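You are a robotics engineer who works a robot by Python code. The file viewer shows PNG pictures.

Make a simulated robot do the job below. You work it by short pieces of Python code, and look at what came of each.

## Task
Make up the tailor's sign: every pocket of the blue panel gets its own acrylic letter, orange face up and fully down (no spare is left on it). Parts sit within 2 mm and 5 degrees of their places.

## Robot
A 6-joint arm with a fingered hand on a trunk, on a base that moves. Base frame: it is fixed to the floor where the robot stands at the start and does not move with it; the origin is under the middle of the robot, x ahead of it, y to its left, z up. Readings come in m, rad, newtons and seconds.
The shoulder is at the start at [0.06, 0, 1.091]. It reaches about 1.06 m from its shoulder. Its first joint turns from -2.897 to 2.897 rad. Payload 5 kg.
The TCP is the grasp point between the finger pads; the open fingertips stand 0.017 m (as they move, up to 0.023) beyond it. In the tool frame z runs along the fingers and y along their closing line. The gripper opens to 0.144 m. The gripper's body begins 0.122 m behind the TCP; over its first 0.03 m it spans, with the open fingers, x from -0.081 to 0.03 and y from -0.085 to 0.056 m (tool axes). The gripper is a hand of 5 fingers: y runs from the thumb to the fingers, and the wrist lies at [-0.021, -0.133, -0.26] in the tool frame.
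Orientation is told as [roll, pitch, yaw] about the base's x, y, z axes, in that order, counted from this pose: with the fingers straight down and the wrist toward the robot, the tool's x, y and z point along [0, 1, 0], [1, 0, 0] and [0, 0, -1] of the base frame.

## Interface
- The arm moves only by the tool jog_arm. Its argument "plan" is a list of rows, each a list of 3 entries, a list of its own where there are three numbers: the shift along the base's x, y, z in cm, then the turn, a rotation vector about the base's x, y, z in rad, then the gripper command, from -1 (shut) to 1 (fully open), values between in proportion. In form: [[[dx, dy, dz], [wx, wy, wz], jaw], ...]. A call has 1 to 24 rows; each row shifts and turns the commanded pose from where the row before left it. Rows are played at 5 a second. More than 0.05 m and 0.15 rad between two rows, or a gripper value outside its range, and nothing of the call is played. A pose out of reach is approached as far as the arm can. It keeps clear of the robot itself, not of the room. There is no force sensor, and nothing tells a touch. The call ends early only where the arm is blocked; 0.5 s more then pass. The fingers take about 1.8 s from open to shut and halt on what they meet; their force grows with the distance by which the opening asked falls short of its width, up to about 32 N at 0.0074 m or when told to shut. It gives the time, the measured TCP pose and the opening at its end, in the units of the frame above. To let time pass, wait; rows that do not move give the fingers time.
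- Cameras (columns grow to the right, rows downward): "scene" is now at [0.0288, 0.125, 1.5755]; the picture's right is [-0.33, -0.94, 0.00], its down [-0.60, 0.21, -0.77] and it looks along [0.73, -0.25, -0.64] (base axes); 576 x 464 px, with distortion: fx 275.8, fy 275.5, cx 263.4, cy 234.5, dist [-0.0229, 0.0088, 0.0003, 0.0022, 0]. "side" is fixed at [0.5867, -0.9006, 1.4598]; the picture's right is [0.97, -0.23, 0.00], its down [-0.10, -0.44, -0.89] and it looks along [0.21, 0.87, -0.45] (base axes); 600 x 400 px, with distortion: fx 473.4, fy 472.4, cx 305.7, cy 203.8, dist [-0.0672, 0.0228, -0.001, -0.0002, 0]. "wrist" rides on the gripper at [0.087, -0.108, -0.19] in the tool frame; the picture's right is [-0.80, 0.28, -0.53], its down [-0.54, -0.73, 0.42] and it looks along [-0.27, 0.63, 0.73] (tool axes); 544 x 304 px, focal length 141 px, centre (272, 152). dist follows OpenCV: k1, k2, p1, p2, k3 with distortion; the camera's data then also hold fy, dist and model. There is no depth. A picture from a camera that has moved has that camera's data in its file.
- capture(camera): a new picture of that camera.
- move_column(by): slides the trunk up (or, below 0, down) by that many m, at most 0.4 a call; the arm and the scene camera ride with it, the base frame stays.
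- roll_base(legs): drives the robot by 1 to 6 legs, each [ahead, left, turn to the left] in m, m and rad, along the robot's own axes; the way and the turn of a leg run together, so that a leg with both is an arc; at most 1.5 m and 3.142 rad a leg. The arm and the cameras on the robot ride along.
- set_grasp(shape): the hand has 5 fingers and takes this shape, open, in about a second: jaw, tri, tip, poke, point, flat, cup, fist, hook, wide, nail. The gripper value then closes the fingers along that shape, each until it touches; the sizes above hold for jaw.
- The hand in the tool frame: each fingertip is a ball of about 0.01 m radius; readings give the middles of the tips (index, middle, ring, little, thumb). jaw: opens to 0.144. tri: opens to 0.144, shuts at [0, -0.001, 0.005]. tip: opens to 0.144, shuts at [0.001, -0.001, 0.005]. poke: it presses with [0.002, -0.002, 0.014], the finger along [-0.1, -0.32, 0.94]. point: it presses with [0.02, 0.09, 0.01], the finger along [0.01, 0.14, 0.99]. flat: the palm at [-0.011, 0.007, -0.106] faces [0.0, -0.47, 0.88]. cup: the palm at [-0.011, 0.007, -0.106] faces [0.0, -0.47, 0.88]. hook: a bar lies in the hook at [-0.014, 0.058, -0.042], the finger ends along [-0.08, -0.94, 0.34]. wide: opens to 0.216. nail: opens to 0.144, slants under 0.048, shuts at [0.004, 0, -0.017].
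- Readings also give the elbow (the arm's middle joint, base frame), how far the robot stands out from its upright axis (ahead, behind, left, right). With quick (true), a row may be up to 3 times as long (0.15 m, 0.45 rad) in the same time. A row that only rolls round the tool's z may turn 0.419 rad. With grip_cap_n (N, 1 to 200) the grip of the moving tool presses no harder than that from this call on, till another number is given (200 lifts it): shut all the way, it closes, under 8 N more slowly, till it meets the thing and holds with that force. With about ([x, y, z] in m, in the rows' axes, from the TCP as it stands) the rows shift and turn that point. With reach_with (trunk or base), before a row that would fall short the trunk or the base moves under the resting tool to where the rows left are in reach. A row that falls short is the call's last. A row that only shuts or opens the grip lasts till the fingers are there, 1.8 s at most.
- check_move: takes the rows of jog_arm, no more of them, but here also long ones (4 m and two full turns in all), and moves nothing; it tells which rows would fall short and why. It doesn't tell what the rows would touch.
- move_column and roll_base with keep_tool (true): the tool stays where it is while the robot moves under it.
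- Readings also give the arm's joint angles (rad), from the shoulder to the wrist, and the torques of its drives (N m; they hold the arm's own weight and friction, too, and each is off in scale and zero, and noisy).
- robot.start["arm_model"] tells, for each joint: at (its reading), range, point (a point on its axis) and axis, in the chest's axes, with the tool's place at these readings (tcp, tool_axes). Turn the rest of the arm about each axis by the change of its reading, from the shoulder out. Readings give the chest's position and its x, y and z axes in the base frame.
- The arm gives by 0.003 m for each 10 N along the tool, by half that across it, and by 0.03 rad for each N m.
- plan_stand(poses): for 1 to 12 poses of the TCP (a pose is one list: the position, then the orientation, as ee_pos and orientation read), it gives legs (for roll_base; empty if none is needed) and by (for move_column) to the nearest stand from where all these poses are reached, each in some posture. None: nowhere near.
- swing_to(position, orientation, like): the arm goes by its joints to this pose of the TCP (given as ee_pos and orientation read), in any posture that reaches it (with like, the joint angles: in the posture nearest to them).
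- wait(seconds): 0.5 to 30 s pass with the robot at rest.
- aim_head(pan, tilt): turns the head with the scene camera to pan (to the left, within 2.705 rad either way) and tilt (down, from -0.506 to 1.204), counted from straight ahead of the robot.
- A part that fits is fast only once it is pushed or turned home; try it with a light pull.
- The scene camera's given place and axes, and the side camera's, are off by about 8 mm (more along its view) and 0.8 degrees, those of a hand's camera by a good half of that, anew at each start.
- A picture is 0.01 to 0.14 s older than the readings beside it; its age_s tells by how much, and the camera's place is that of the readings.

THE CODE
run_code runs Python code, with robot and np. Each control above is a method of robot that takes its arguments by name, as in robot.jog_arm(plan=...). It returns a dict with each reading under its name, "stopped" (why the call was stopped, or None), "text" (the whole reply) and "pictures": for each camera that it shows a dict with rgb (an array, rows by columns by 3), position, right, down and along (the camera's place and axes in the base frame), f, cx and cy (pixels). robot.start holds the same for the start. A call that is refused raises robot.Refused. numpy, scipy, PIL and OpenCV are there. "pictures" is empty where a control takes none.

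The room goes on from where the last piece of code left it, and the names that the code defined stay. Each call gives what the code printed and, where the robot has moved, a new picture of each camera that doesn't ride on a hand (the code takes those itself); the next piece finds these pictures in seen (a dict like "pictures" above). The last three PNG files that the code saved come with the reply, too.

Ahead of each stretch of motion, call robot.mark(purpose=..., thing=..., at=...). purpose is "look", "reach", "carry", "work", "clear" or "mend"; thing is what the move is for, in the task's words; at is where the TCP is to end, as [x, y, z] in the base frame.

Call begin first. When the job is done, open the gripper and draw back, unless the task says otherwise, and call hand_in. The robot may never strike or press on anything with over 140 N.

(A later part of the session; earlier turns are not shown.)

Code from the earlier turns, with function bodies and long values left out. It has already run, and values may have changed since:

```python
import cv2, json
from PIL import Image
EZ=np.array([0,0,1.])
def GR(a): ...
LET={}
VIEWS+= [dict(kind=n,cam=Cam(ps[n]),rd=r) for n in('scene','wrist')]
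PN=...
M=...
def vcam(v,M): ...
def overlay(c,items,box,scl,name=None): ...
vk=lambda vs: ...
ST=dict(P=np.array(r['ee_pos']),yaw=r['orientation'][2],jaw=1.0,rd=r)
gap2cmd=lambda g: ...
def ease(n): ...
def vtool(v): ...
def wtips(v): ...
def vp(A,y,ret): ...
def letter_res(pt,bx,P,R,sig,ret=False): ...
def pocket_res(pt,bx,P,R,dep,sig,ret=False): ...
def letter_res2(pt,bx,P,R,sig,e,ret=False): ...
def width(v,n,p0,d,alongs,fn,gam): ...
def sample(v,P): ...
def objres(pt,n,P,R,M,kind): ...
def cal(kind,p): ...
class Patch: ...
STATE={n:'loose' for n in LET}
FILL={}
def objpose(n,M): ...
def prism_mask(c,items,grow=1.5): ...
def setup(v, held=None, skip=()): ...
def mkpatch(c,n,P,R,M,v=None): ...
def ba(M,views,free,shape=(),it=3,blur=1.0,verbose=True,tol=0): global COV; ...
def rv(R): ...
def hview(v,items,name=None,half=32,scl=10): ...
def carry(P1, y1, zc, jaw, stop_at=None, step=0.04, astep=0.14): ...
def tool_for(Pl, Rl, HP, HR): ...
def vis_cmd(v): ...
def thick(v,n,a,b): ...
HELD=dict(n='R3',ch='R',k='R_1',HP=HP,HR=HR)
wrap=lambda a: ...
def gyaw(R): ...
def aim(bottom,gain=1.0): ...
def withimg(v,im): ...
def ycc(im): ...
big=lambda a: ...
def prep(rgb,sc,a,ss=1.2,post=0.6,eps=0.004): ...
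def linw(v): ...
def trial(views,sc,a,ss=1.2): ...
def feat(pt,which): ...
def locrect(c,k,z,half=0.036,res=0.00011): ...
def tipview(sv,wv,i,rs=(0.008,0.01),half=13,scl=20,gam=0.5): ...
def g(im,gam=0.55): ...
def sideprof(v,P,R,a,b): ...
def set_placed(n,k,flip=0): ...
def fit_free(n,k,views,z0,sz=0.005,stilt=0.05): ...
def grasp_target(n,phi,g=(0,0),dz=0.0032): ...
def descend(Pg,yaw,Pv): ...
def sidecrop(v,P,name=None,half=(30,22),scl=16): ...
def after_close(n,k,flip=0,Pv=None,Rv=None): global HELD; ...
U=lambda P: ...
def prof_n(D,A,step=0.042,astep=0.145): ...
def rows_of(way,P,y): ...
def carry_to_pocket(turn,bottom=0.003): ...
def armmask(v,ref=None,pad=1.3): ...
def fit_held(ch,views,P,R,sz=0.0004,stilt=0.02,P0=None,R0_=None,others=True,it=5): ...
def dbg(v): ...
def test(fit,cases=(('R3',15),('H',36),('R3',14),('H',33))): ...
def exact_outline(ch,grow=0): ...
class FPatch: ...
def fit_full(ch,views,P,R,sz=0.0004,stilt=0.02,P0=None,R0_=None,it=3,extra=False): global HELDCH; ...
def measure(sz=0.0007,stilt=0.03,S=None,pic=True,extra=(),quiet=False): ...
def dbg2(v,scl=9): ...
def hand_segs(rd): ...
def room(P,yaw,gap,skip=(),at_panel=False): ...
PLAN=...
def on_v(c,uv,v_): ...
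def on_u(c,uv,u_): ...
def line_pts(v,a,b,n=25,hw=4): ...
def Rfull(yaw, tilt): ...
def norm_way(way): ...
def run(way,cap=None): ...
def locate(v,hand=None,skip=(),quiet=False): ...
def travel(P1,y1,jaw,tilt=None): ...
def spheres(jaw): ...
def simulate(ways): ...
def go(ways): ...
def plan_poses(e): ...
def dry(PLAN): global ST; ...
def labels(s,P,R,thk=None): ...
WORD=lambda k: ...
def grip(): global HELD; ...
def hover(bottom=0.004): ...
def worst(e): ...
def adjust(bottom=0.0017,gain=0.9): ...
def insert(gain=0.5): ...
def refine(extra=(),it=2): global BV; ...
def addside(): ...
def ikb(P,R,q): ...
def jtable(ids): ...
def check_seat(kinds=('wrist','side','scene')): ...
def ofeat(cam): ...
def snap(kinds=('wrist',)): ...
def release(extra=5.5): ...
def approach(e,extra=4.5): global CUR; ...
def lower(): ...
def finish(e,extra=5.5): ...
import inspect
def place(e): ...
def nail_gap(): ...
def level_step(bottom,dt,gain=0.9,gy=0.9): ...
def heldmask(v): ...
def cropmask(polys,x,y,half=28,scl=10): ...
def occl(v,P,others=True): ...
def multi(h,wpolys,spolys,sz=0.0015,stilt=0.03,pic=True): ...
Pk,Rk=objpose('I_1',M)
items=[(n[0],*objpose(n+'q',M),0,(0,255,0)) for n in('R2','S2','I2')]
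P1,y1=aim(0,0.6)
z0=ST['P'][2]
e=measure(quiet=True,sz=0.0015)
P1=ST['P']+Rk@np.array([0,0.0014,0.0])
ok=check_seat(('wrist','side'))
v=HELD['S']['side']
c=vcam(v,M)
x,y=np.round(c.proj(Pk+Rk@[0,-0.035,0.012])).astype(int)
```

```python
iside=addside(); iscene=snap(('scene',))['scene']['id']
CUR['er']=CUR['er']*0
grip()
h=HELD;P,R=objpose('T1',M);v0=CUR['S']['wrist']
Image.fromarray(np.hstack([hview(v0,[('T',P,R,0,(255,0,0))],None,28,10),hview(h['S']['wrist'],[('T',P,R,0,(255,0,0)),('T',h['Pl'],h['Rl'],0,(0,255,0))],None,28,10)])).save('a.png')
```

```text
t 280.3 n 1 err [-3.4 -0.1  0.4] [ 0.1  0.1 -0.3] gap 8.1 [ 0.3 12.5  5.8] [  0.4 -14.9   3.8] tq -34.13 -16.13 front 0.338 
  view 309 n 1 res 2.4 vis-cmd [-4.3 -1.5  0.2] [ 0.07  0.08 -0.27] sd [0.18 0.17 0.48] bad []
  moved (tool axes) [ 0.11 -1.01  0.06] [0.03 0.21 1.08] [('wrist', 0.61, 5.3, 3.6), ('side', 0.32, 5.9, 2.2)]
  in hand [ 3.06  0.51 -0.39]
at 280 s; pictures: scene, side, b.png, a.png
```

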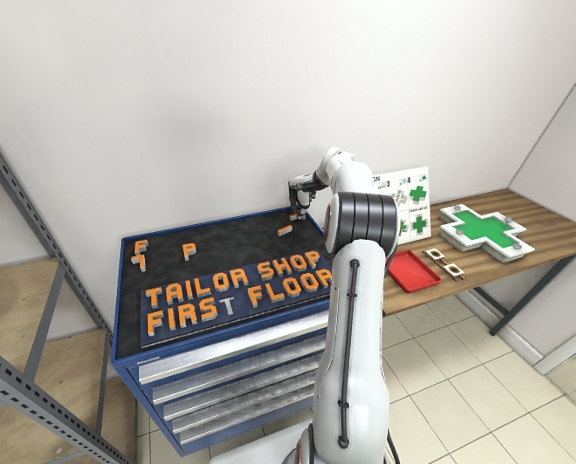

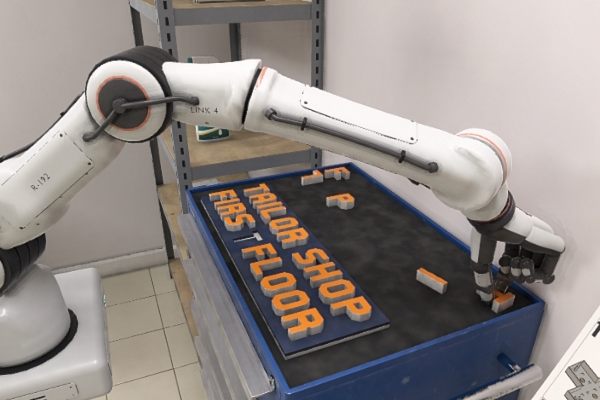

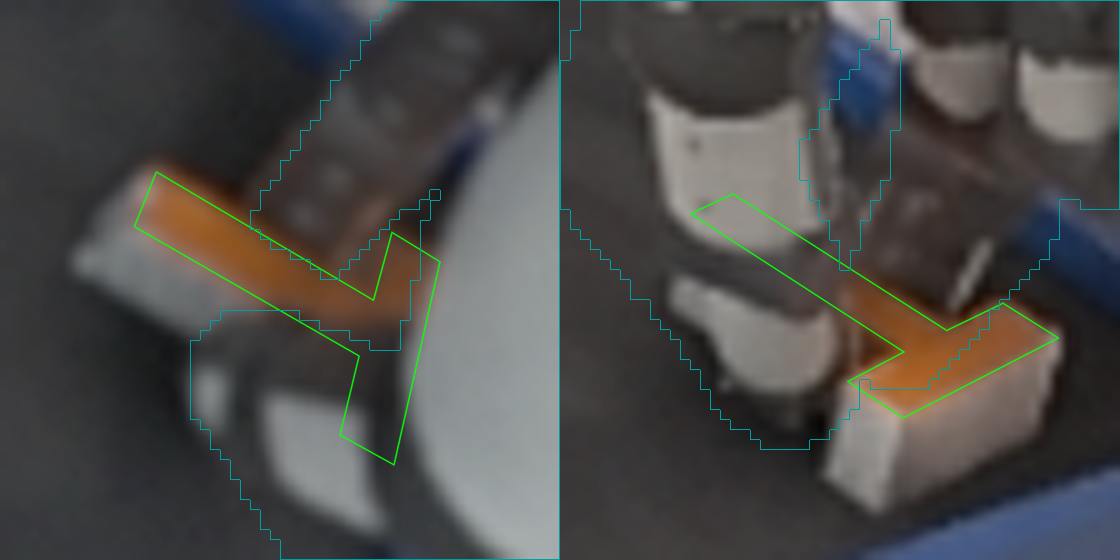

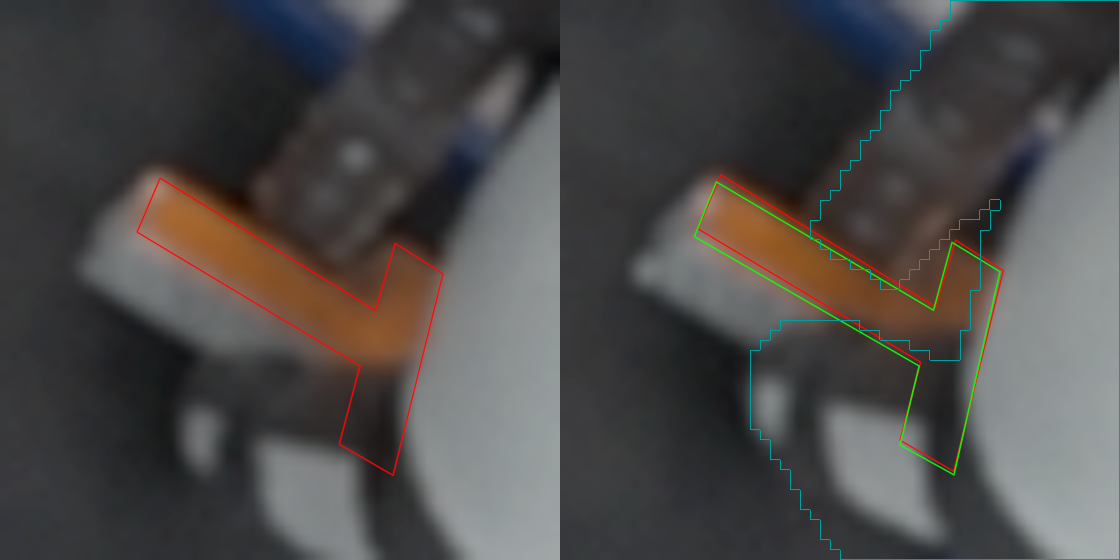

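```python
vw=h['S']['wrist'];x,y=np.round(vcam(vw,M).proj(P)).astype(int)
XMASK=cropmask([[(185,322),(250,308),(290,302),(300,262),(255,225),(250,200),(400,20),(560,20),(560,560),(185,560)]],x,y)
YAWP=0.02
a2=fit_full('T',[vw],P,R,0.0001,0.003,it=4); print('wrist',(h['Rv'].T@(a2[0]-P)*1000).round(2),rv(a2[1]@R.T).round(2),a2[2],a2[3])
a3=fit_full('T',[h['S']['side']],P,R,0.0001,0.003,it=4); print('side',(h['Rv'].T@(a3[0]-P)*1000).round(2),rv(a3[1]@R.T).round(2),a3[2],a3[3])
a4=fit_full('T',[vw,h['S']['side']],P,R,0.0001,0.003,it=4); print('both',(h['Rv'].T@(a4[0]-P)*1000).round(2),rv(a4[1]@R.T).round(2),a4[2],a4[3])
YAWP=0.004
a5=fit_full('T',[vw],a4[0],a4[1],0.0001,0.003,it=3)
h['HP']=h['Rv'].T@(a5[0]-h['Pv']);h['HR']=h['Rv'].T@a5[1];print(h['HP']*1000)
YAWP=0.012
BIAS=np.array([-0.0046,-0.0022,0.0012])
e=hover(0.004); print(e, nail_gap()*1000)
```

```text
wrist [ 0.53 -1.62 -0.05] [ 0.01  0.01 -0.09] [0.37 0.32 0.1  0.17 0.17 0.84] [('wrist', 0.34, 4.6, 2.1)]
side [-0.08 -0.93 -0.03] [0.01 0.01 0.54] [0.27 0.23 0.1  0.17 0.17 0.49] [('side', 0.3, 5.6, 2.2)]
both [ 0.05 -1.11 -0.  ] [0.01 0.02 0.94] [0.14 0.17 0.09 0.16 0.17 0.34] [('wrist', 0.34, 5.2, 2.2), ('side', 0.3, 5.8, 2.2)]
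[ 3.32398489  0.2466022  -0.45259646]
  room at pocket [(32.1, 'F3'), (7.8, 'S2')]
  sim {'err': 0.0, 'smin': 0.074, 'dq': 0.16, 'vmax': 0.3422, 'umin': -0.11}
 t 285.5 n 20 err [-2.9 -0.   2.4] [-0.   0.3 -0. ] gap 7.8 [ 2.7 12.9  6. ] [  0.4 -14.9   3.8] tq -16.71 -13.0 front 0.053 
  view 311 n 8 res 3.5 vis-cmd [-2.3 -1.8  1.5] [ 0.07  0.06 -0.22] sd [0.05 0.02 0.09] bad []
  wrist: du 0.46 dv 2.07 bottom 4.47 dyaw -0.10 tilt [-0.7 -0.9] sd [0.24 0.59 0.67 1.31 0.96 0.62] slip [0.2 0.  0.2] [('wrist', 0.34, 3.0, 2.5)]
[ 0.46479753  2.07162713  4.47489924 -0.10334726] 6.384435520333881
at 286 s; pictures: scene, side, a.png
```

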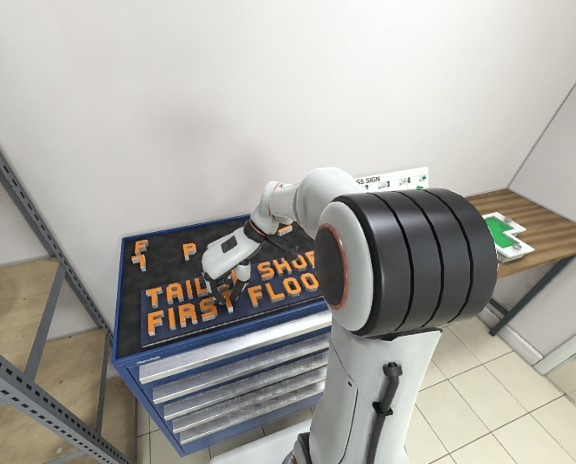

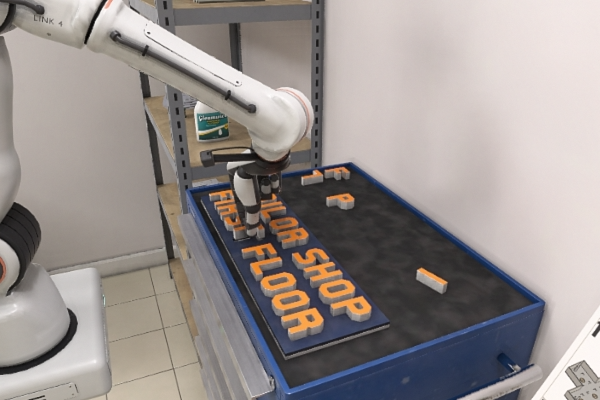

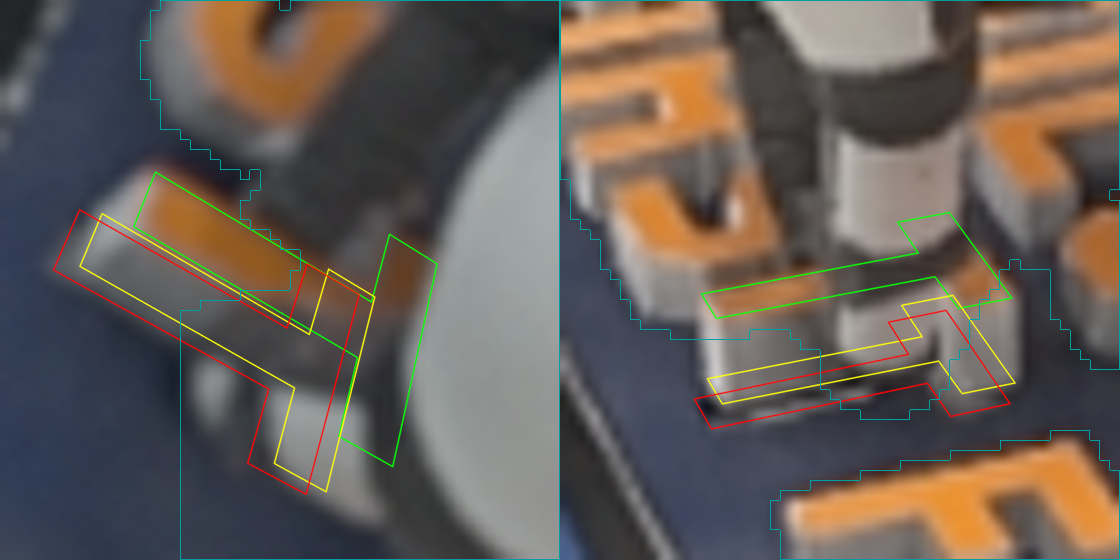

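```python
SP=[[(132,282),(262,262),(266,385),(385,385),(388,275),(440,252),(470,290),(470,405),(385,425),(140,425)]]
h=HELD;e2,Pl,Rl=multi(h,[],SP)
assert np.abs(e2-e)[:3].max()<1.2
h.update(Pl=Pl,Rl=Rl,e=e2);h['HP']=h['Rv'].T@(Pl-h['Pv']);h['HR']=h['Rv'].T@Rl
e=adjust(0.0017,0.9); e2,Pl,Rl=multi(h,[],SP); h.update(Pl=Pl,Rl=Rl,e=e2); print(e2,worst(e2),nail_gap()*1000)
```

```text
multi: du 0.14 dv 2.43 bottom 3.99 dyaw -0.14 tilt [-0.4 -1.2] sd [0.15 0.39 0.4  1.08 0.56 0.59] slip [-0.2  0.3 -0.3] [('wrist', 0.35, 3.1, 2.8), ('side', 0.5, 7.2, 4.7)]
 t 286.0 n 1 err [-2.1 -0.6  1.7] [-0.1  0.2 -0.3] gap 7.8 [ 2.7 12.9  6. ] [  1.1 -15.4   3.8] tq -16.96 -12.93 front 0.051 
  view 313 n 8 res 3.2 vis-cmd [-2.3 -1.9  1.3] [ 0.05  0.1  -0.37] sd [0.06 0.03 0.09] bad []
  wrist: du -0.93 dv -0.26 bottom 1.30 dyaw -0.27 tilt [-0.7 -0.5] sd [0.24 0.56 0.9  1.24 0.82 0.6 ] slip [-0.8 -0.4 -0.1] [('wrist', 0.36, 3.1, 2.1)]
  multi: du -0.90 dv -0.02 bottom 1.16 dyaw -0.44 tilt [-0.4 -1.1] sd [0.14 0.34 0.35 1.1  0.59 0.58] slip [-1.  -0.2 -0.3] [('wrist', 0.36, 3.1, 2.2), ('side', 0.48, 6.9, 3.4)]
[-0.89642476 -0.01644275  1.15914221 -0.43505771] 1.1090340635461722 3.8302815007071054
at 286 s; pictures: scene, side, a.png, b.png
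```

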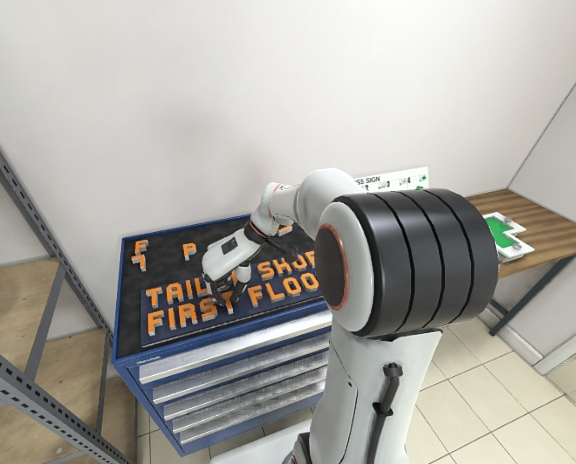

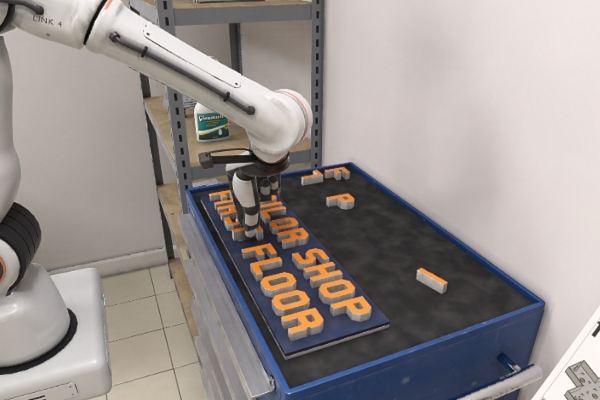

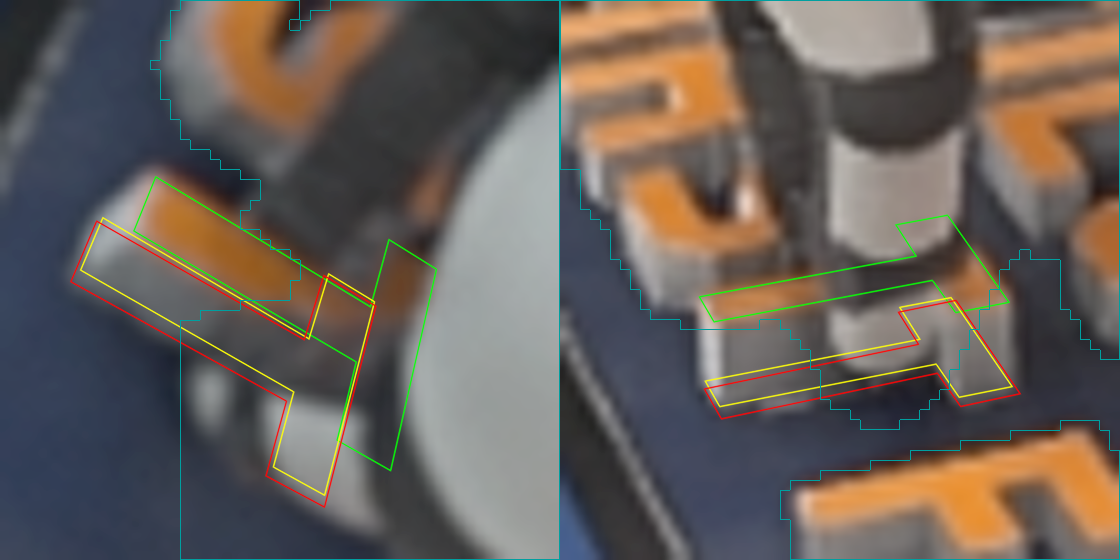

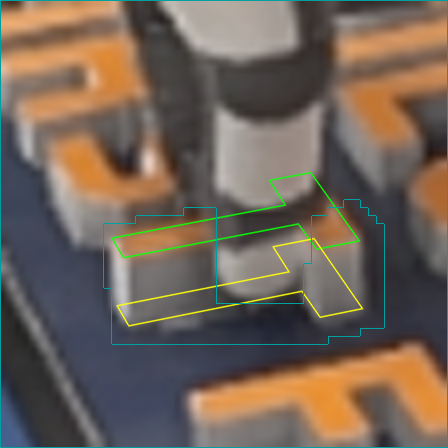

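```python
va,vb=VIEWS[311],VIEWS[313];x,y=np.round(vcam(vb,M).proj(h['Pl'])).astype(int)
A_=[cv2.resize(v['cam'].rgb[y-24:y+26,x-26:x+20],None,fx=11,fy=11,interpolation=cv2.INTER_CUBIC) for v in(va,vb)]
for a_ in A_:
    for gx in range(0,a_.shape[1],55): a_[::5,gx]=(0,255,0)
    for gy in range(0,a_.shape[0],55): a_[gy,::5]=(0,255,0)
Image.fromarray((255*(np.hstack(A_)/255.)**0.75).astype(np.uint8)).save('a.png')
S2_=snap(('wrist','side')); e=measure(quiet=True,sz=0.001,S=S2_,pic=False); e3,Pl3,Rl3=multi(h,[],SP,pic=False)
```

```text
view 315 n 8 res 3.3 vis-cmd [-2.3 -1.9  1.3] [ 0.05  0.1  -0.37] sd [0.06 0.03 0.09] bad []
  wrist: du -0.39 dv -0.48 bottom 1.97 dyaw -0.14 tilt [-0.8 -0.6] sd [0.23 0.59 0.88 1.24 0.96 0.6 ] slip [-0.3 -0.6  0.5] [('wrist', 0.36, 3.1, 2.2)]
  multi: du -1.01 dv -0.11 bottom 1.16 dyaw -0.17 tilt [-0.7 -0.6] sd [0.14 0.36 0.4  1.06 0.57 0.55] slip [-0.9 -0.3 -0.3] [('wrist', 0.35, 3.1, 2.2), ('side', 0.48, 6.9, 3.6)]
at 286 s; pictures: a.png
```

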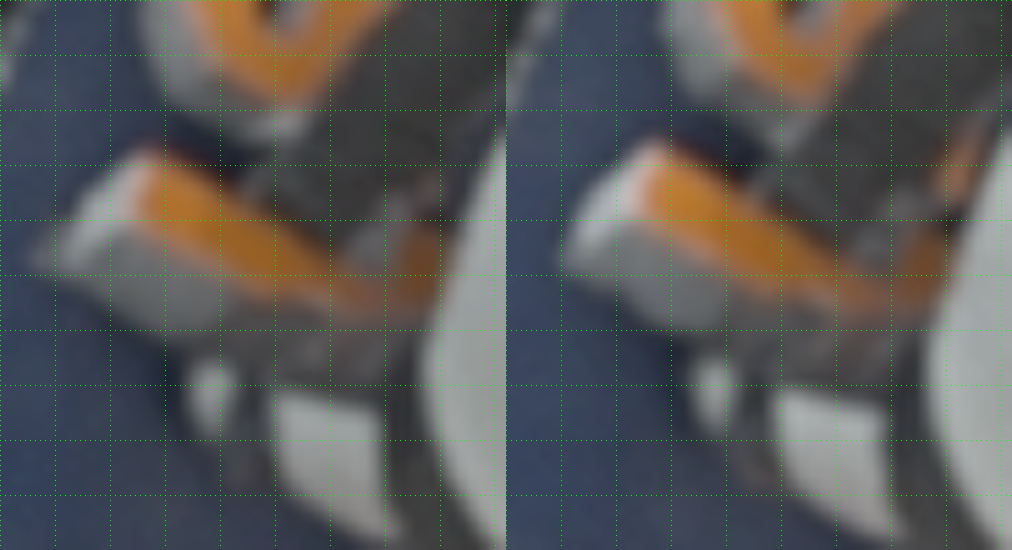

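```python
h.update(Pl=Pl3,Rl=Rl3,e=e3);h['HP']=h['Rv'].T@(Pl3-h['Pv']);h['HR']=h['Rv'].T@Rl3
P1,y1=aim(0,0.85); z0=ST['P'][2]; P1[2]=z0-0.0036
run([(np.r_[P1[:2],z0-0.0002],y1,-1.0),(P1,y1,-1.0)]); e=measure(quiet=True,sz=0.0015); e2,Pl,Rl=multi(h,[],SP); print(e2,worst(e2),nail_gap()*1000)
```

```text
t 286.7 n 2 err [-3.1 -1.2  1.6] [-0.1  0.2 -0.4] gap 7.8 [ 2.7 12.9  6. ] [  1.1 -15.4   3.8] tq -16.4 -11.98 front 0.050 
  view 317 n 8 res 3.5 vis-cmd [-3.2 -2.2  2.1] [ 0.06  0.05 -0.52] sd [0.06 0.03 0.09] bad []
  wrist: du 0.09 dv -0.88 bottom -2.12 dyaw -0.00 tilt [-1.3 -0.4] sd [0.23 0.6  0.97 1.3  1.11 0.62] slip [ 0.1  0.2 -0.6] [('wrist', 0.35, 3.5, 2.5)]
  multi: du 0.18 dv -0.57 bottom -1.59 dyaw -0.21 tilt [ 0.  -0.5] sd [0.15 0.41 0.38 1.16 0.66 0.58] slip [ 0.2  0.1 -0. ] [('wrist', 0.36, 3.5, 2.5), ('side', 0.55, 6.6, 3.8)]
[ 0.17500509 -0.57377122 -1.58540052 -0.21074825] 0.6458649382138855 1.108677932421892
at 287 s; pictures: scene, side, a.png, b.png
```

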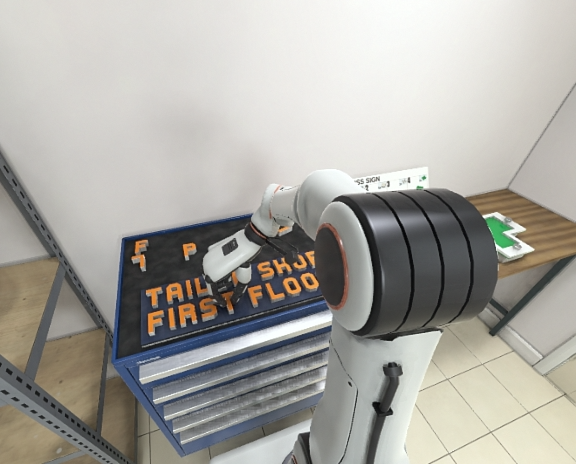

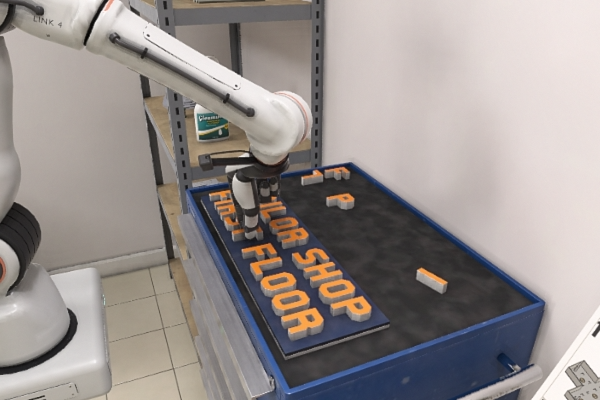

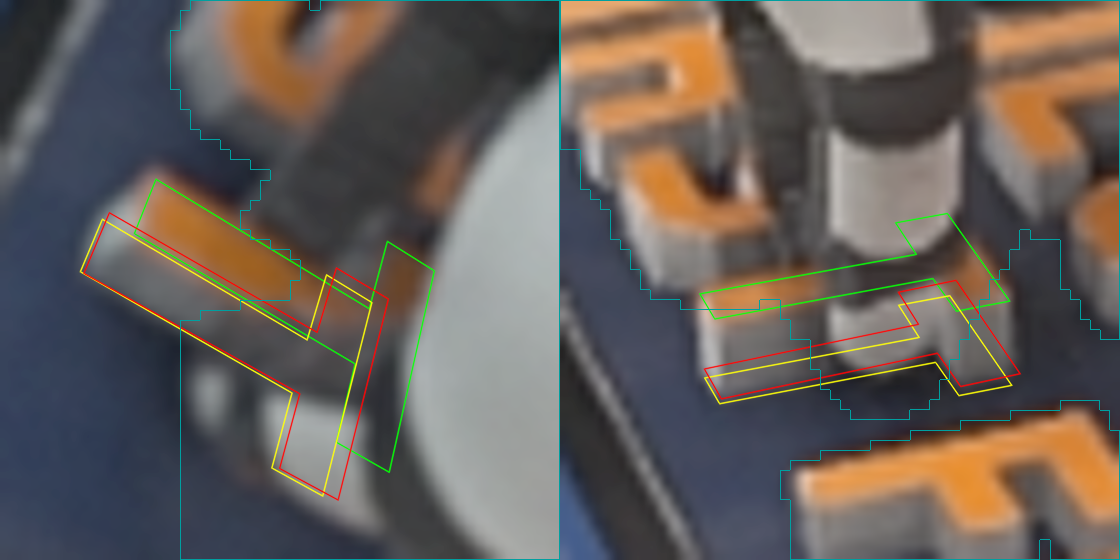

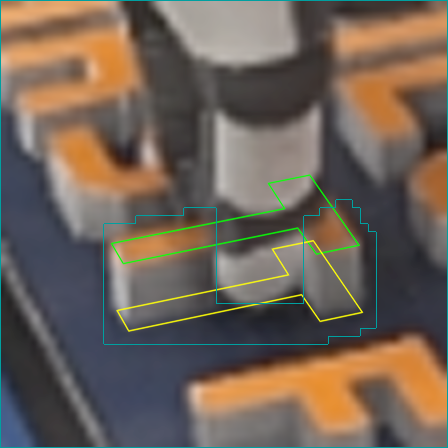

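```python
XMASK=None; YAWP=0.08
ok=finish(e2,extra=7); print(ok)
```

```text
t 288.0 n 1 err [-3.  -0.9  1.8] [-0.1  0.2 -0.4] gap 16.9 [ 1.2 17.7  6.2] [  0.1 -19.6   3.7] tq -15.93 -12.03 front 0.050 
  view 319 n 8 res 3.3 vis-cmd [-3.1 -1.7  1.8] [ 0.06  0.04 -0.53] sd [0.06 0.03 0.09] bad []
  RELEASED du -0.67 dv -0.76 top 14.14 dyaw -0.91 tilt [1.3 1.6] sd [0.24 0.61 0.97 1.14 1.13 0.95] [('wrist', 0.75, 4.0, 4.1)]
  seated True
True
at 288 s; pictures: scene, side, c.png
```

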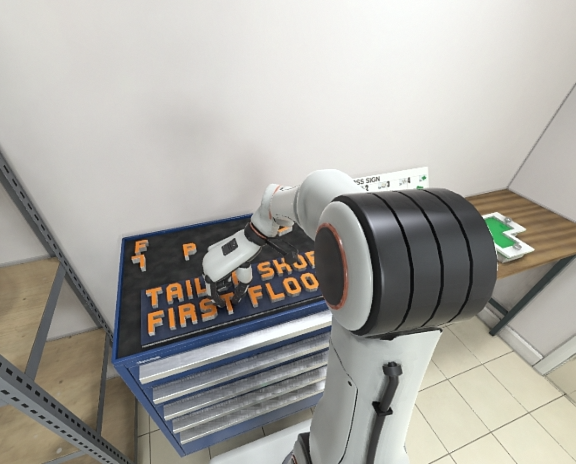

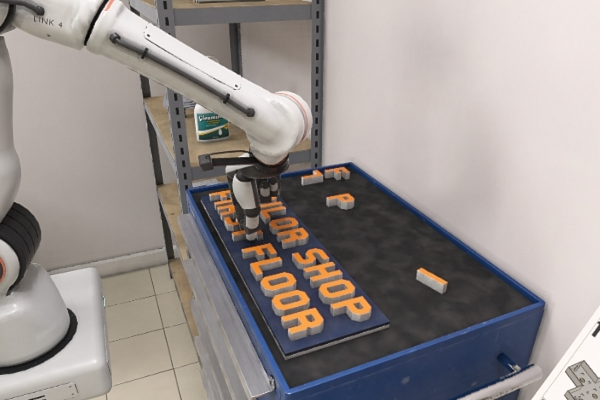

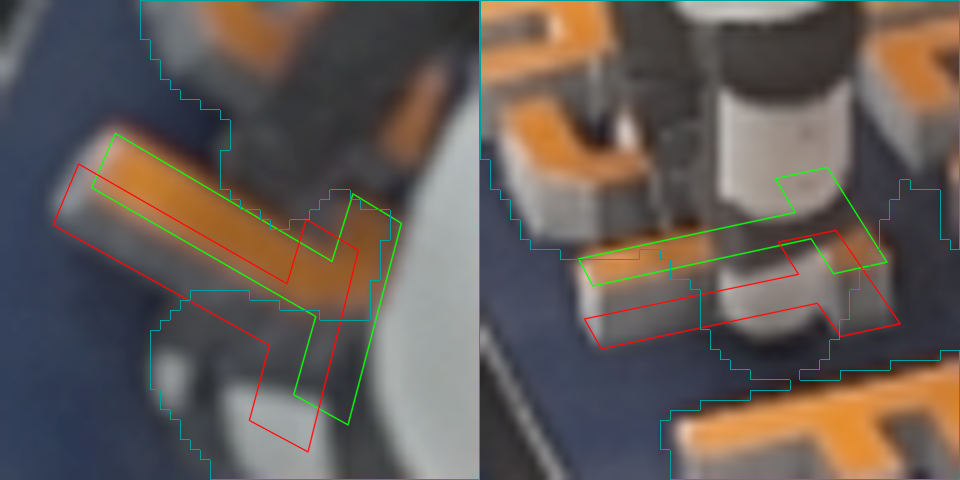

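```python
P0=ST['P'].copy();y0=ST['yaw'];j0=ST['jaw'];Pk,Rk=objpose('T_2',M)
zs=[0.005,0.016,0.034,0.062,0.098,0.136,0.170,0.195,0.208,0.212]
vs=[0,0,0,0.002,0.008,0.018,0.030,0.040,0.047,0.050]
js=[j0,j0,j0,j0,-0.4,0.0,0.4,0.8,1.0,1.0]
way=[(P0+Rk@np.array([0,v_,z_]),y0,j_,np.array(ST['tilt'],float)) for z_,v_,j_ in zip(zs,vs,js)]
robot.mark(purpose='clear',thing="the finished tailor's sign",at=[float(a) for a in way[-1][0]])
go([way])
```

```text
  sim {'err': 0.0, 'smin': 0.108, 'dq': 0.11, 'vmax': 0.0979, 'umin': -0.147}
 t 290.5 n 10 err [-4.1 -0.6  1.3] [-0.   0.3 -0.4] gap 103.0 [ 0.2 60.   5.8] [  0.  -60.9   5.1] tq -19.28 -13.96 front 0.100
at 291 s; pictures: scene, side
```

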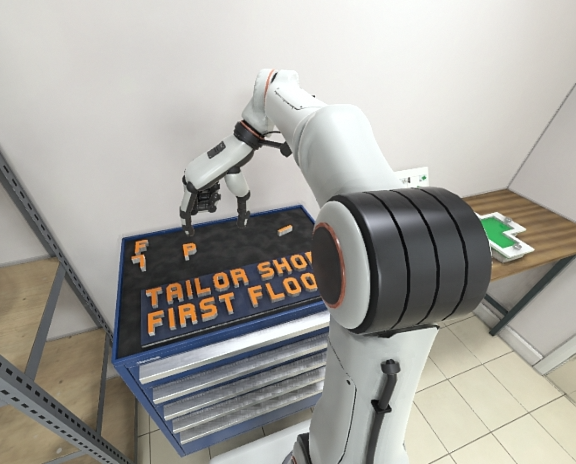

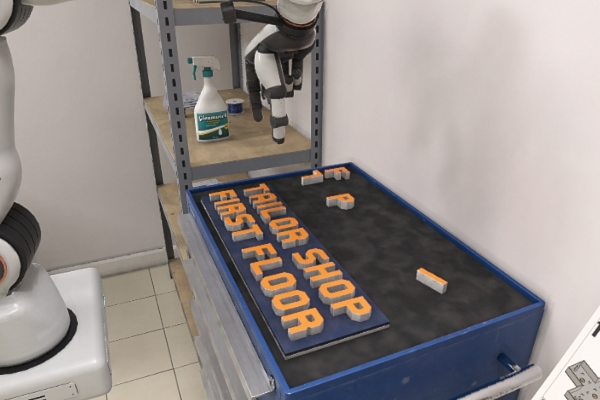

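```python
S=snap(('side','scene','wrist'))
for k in S: setup(S[k],None)
locate(S['wrist'])
old={n:(objpose(n,M)[0].copy(),M[n+'.th']) for n in LET if STATE[n]=='loose'}
sd_,stat=ba(M,[S['scene']],vk([S['scene']]),it=3,verbose=False)
print({k:len(S[k]['objs']) for k in S})
res={}
for k in PN:
    n=FILL[k];Pk,Rk=objpose(k,M);fl=np.pi*(abs(wrap(M[n+'q.th']-M['pth']))>1.5);P0=Pk+[0,0,0.0141];R0_=GR(M['pth']+fl)
    STATE[n]='held'
    try: a=fit_full(n[0],[S['side'],S['scene'],S['wrist']],P0,R0_,0.005,0.04,it=4)
    finally: STATE[n]='placed'
    d=(a[0]-Pk)@Rk*1000;tl=(np.degrees(np.cross(EZ,a[1][:,2]))@Rk)[:2];dy=np.degrees(wrap(gyaw(a[1])-M['pth']-fl));res[k]=a
    print(f"{k:5s} du {d[0]:5.2f} dv {d[1]:5.2f} top {d[2]:5.2f} dyaw {dy:5.2f} tilt {tl.round(1)} sdz {a[2][2]}",[(i[0],i[1]) for i in a[3]])
for n,(P,th) in old.items():
    STATE[n]='held'
    try: a=fit_full(n[0],[S['side'],S['scene']],P,GR(th),0.0002,0.003,it=4)
    finally: STATE[n]='loose'
    print('spare',n,((a[0]-P)*1000).round(1),round(np.degrees(wrap(gyaw(a[1])-th)),1))
Image.fromarray(S['side']['cam'].rgb).crop((190,170,400,370)).resize((1050,1000),Image.BICUBIC).save('a.png')
Image.fromarray(S['scene']['cam'].rgb).crop((115,200,345,365)).resize((1150,825),Image.BICUBIC).save('b.png')
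Image.fromarray(S['wrist']['cam'].rgb).resize((1360,760),Image.BICUBIC).save('c.png')
```

```text
view 323 n 16 res 3.3 vis-cmd [-3.3 -1.1  0.6] [-0.05  0.1  -0.48] sd [0.25 0.2  0.13] bad []
{'side': 24, 'scene': 24, 'wrist': 24}
T_1   du -0.23 dv -0.91 top 14.19 dyaw  0.47 tilt [-0.4 -0.7] sdz 0.18 [('side', 1.0), ('scene', 1.0), ('wrist', 1.0)]
A_1   du -0.36 dv -0.04 top 14.14 dyaw  0.39 tilt [-0.6 -0.4] sdz 0.16 [('side', 0.63), ('scene', 1.0), ('wrist', 0.98)]
I_1   du  0.30 dv -0.24 top 15.16 dyaw  0.19 tilt [-0.8 -0.8] sdz 0.5 [('scene', 1.0), ('wrist', 1.0)]
L_1   du -0.40 dv -0.40 top 14.47 dyaw  0.20 tilt [-0.6  0.5] sdz 0.25 [('side', 0.23), ('scene', 1.0), ('wrist', 1.0)]
O_1a  du  0.67 dv -0.41 top 14.16 dyaw  0.08 tilt [-0.3 -0.6] sdz 0.11 [('side', 0.93), ('scene', 1.0), ('wrist', 1.0)]
R_1   du -0.09 dv -0.44 top 14.06 dyaw  0.15 tilt [-0.2 -0.5] sdz 0.14 [('side', 0.63), ('scene', 1.0), ('wrist', 1.0)]
S_1   du  0.57 dv -0.10 top 14.32 dyaw -0.20 tilt [-0.2 -0.3] sdz 0.1 [('side', 1.0), ('wrist', 1.0)]
H_1   du -0.50 dv  0.04 top 14.23 dyaw -0.14 tilt [ 0.1 -0.3] sdz 0.11 [('side', 0.73), ('wrist', 0.93)]
O_1b  du  0.55 dv  0.10 top 14.75 dyaw -0.41 tilt [-0.2 -0.5] sdz 0.43 [('side', 0.8)]
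P_1   du -0.35 dv  0.08 top 13.67 dyaw -1.07 tilt [-0.3 -0.5] sdz 0.36 [('side', 0.84)]
F_2a  du  0.38 dv -0.50 top 14.26 dyaw -0.09 tilt [-0.2 -0.9] sdz 0.15 [('side', 1.0), ('scene', 1.0), ('wrist', 1.0)]
I_2   du  0.04 dv -0.56 top 13.95 dyaw -0.04 tilt [-0.7 -0.8] sdz 0.25 [('side', 0.25), ('scene', 1.0), ('wrist', 0.9)]
R_2a  du  0.05 dv -0.53 top 14.09 dyaw -0.05 tilt [-0.7 -0.1] sdz 0.19 [('side', 0.51), ('scene', 1.0), ('wrist', 0.99)]
S_2   du -0.07 dv  0.39 top 14.19 dyaw  0.21 tilt [-0.1 -0.2] sdz 0.13 [('side', 0.58), ('scene', 1.0), ('wrist', 1.0)]
T_2   du -0.83 dv -0.48 top 13.84 dyaw  0.21 tilt [-0.8 -0.5] sdz 0.15 [('side', 0.75), ('scene', 1.0), ('wrist', 1.0)]
F_2b  du -0.27 dv -0.48 top 14.25 dyaw -0.62 tilt [-0.1 -0.9] sdz 0.13 [('side', 1.0), ('scene', 0.54), ('wrist', 1.0)]
L_2   du  0.41 dv -0.35 top 13.83 dyaw -0.34 tilt [-0.1  0. ] sdz 0.16 [('side', 0.68), ('wrist', 1.0)]
O_2a  du -0.60 dv -0.39 top 14.13 dyaw  0.15 tilt [-0.  -0.6] sdz 0.09 [('side', 0.97), ('wrist', 0.89)]
O_2b  du -0.63 dv  0.19 top 13.26 dyaw -0.47 tilt [-0.2 -0.3] sdz 0.45 [('side', 0.81)]
R_2b  du -0.61 dv -0.36 top 13.68 dyaw -0.07 tilt [-0.3 -0.4] sdz 0.33 [('side', 0.83)]
spare F1 [-0.  -0.3  0. ] 0.4
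spare L1 [ 0.2 -0.4 -0.1] -0.0
spare P1 [ 0.1 -0.1 -0. ] 0.5
spare I1 [ 0.   0.1 -0.1] -0.3
at 291 s; pictures: a.png, b.png, c.png
```

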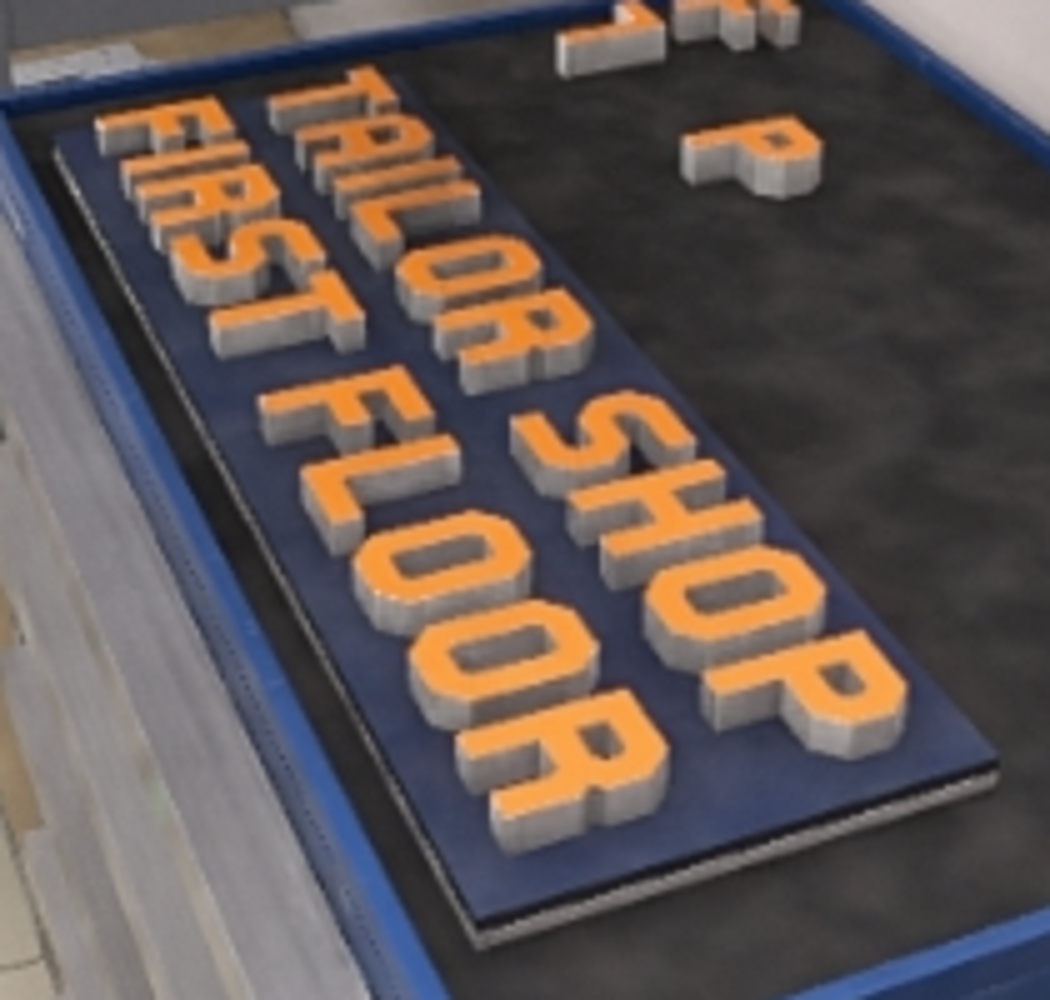

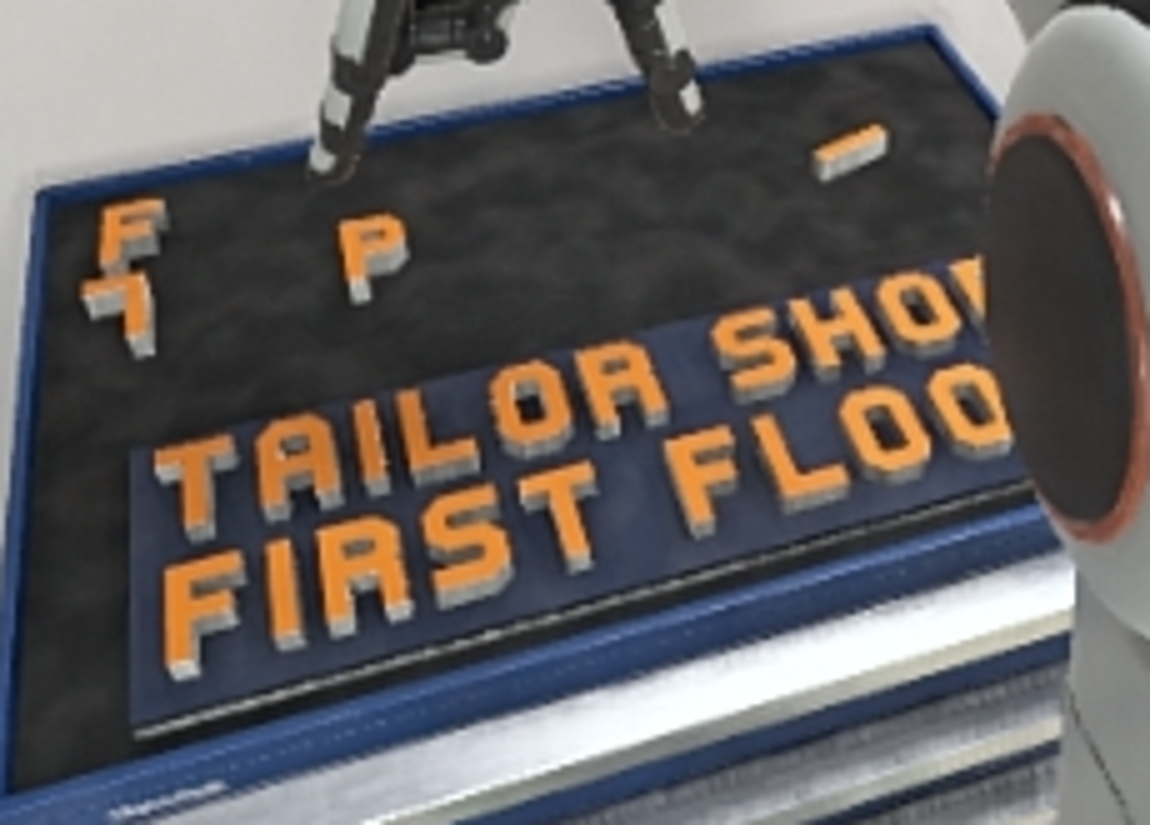

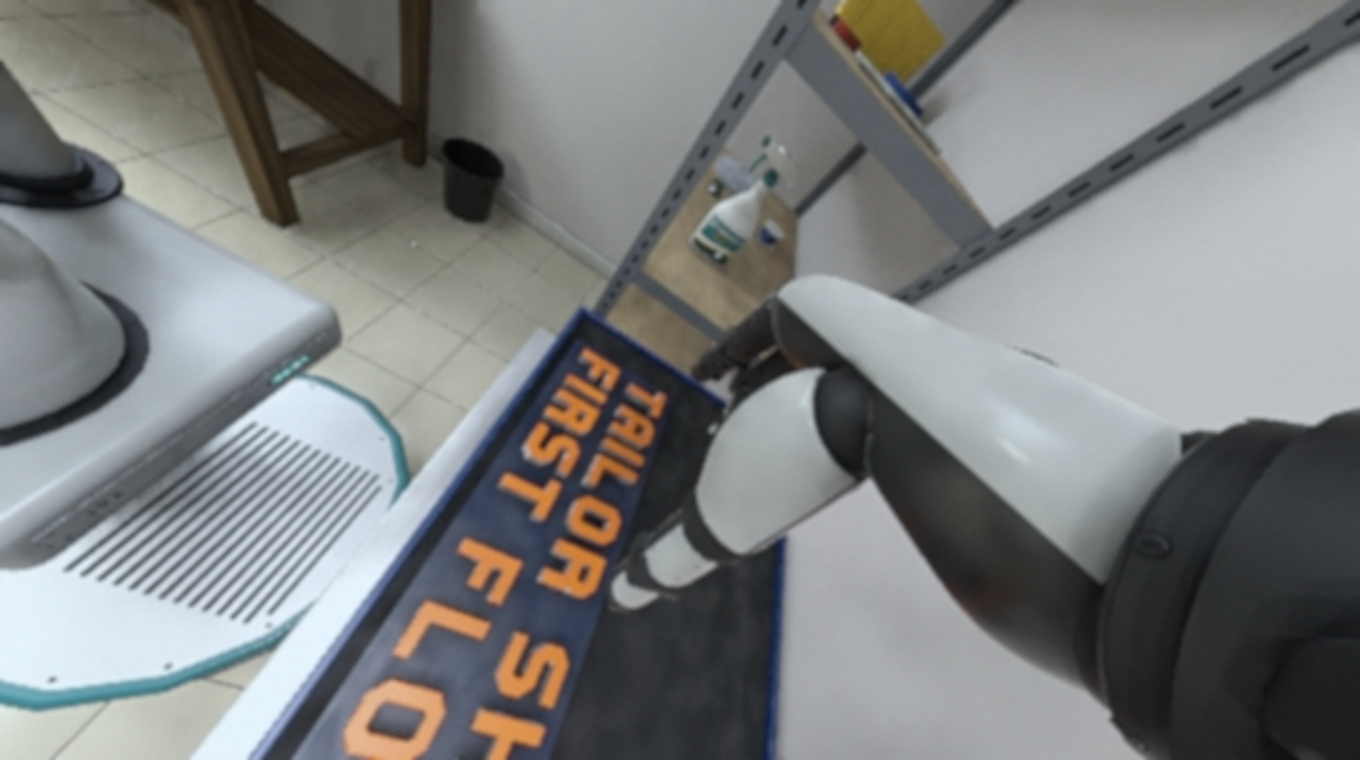

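```python
def prof(v,k,z):
    # orange signal across the I's top, sampled in the plane z over the panel
    Pk,Rk=objpose(k,M);c=vcam(v,M);of=ofeat(c).astype(np.float32)
    us=np.arange(-9,9.01,0.25)/1000;vs_=np.arange(-20,20.1,1)/1000
    pts=np.array([[Pk+Rk@[u,w,0]+[0,0,z] for u in us] for w in vs_]);uv=c.proj(pts.reshape(-1,3)).reshape(len(vs_),len(us),2).astype(np.float32)
    return us*1000,cv2.remap(of,uv[...,0],uv[...,1],cv2.INTER_CUBIC).mean(0)
out={k:[] for k in('I_1','I_2')}
for rep in range(4):
    S=snap(('side','scene','wrist'))
    for k in S: setup(S[k],None)
    locate(S['wrist'],quiet=True) if 'quiet' in inspect.signature(locate).parameters else locate(S['wrist'])
    ba(M,[S['scene']],vk([S['scene']]),it=3,verbose=False)
    for k in out:
        n=FILL[k];Pk,Rk=objpose(k,M);P0=Pk+[0,0,0.0141];R0_=GR(M['pth']);STATE[n]='held'
        try:
            w=dict(S['side']);c=vcam(w,M)
            w['force']=prism_mask(c,[(m[0],*objpose(m+'q',M),0) for m in LET if STATE[m]=='placed'],0.6)
            a=fit_full('I',[w,S['scene'],S['wrist']],P0,R0_,0.005,0.03,it=4)
        finally: STATE[n]='placed'
        d=(a[0]-Pk)@Rk*1000;tl=(np.degrees(np.cross(EZ,a[1][:,2]))@Rk)[:2];out[k].append(np.r_[d,tl]);print(k,d.round(2),tl.round(1),a[2][2],[(i[0],i[1]) for i in a[3]])
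for k in out: print(k,np.mean(out[k],0).round(2))
c=vcam(S['side'],M);Pk,Rk=objpose('I_1',M);x,y=np.round(c.proj(Pk+[0,0,0.014])).astype(int)
it_=[(FILL[k][0],objpose(k,M)[0]+[0,0,0.0141],GR(M['pth']),0,(0,255,0)) for k in('T_1','A_1','I_1','L_1','O_1a')]
Image.fromarray(overlay(c,it_,(x-32,y-26,x+32,y+26),16)).save('a.png')
```

```text
I_1 [ 0.18  0.13 14.5 ] [-0.4 -0.8] 0.26 [('side', 1.0), ('scene', 1.0), ('wrist', 1.0)]
I_2 [ 0.1  -0.84 14.31] [-0.8 -1.3] 0.28 [('side', 1.0), ('scene', 1.0), ('wrist', 0.92)]
I_1 [ 0.19  0.13 14.49] [-0.2 -0.6] 0.27 [('side', 1.0), ('scene', 1.0), ('wrist', 1.0)]
I_2 [ 0.08 -0.78 14.25] [-0.9 -1. ] 0.3 [('side', 1.0), ('scene', 1.0), ('wrist', 0.9)]
I_1 [ 0.19  0.06 14.55] [-0.3 -0.7] 0.26 [('side', 1.0), ('scene', 1.0), ('wrist', 1.0)]
I_2 [ 0.05 -0.7  14.18] [-0.6 -1. ] 0.24 [('side', 1.0), ('scene', 1.0), ('wrist', 0.92)]
I_1 [ 0.17  0.1  14.62] [-0.5 -0.4] 0.26 [('side', 1.0), ('scene', 1.0), ('wrist', 1.0)]
I_2 [ 0.17 -1.01 14.42] [-0.7 -1.1] 0.3 [('side', 1.0), ('scene', 1.0), ('wrist', 0.9)]
I_1 [ 0.18  0.11 14.54 -0.33 -0.63]
I_2 [ 0.1  -0.83 14.29 -0.78 -1.11]
at 291 s; pictures: a.png
```

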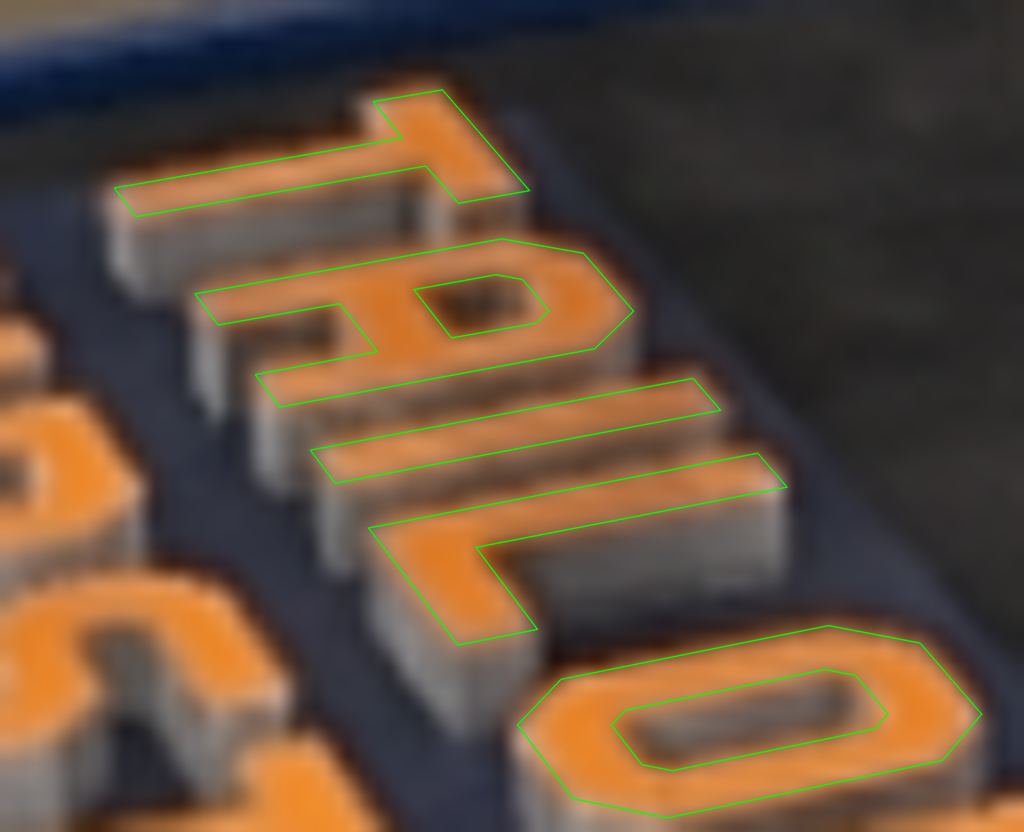

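Request:
hand_in()

```text
Handed in.
```

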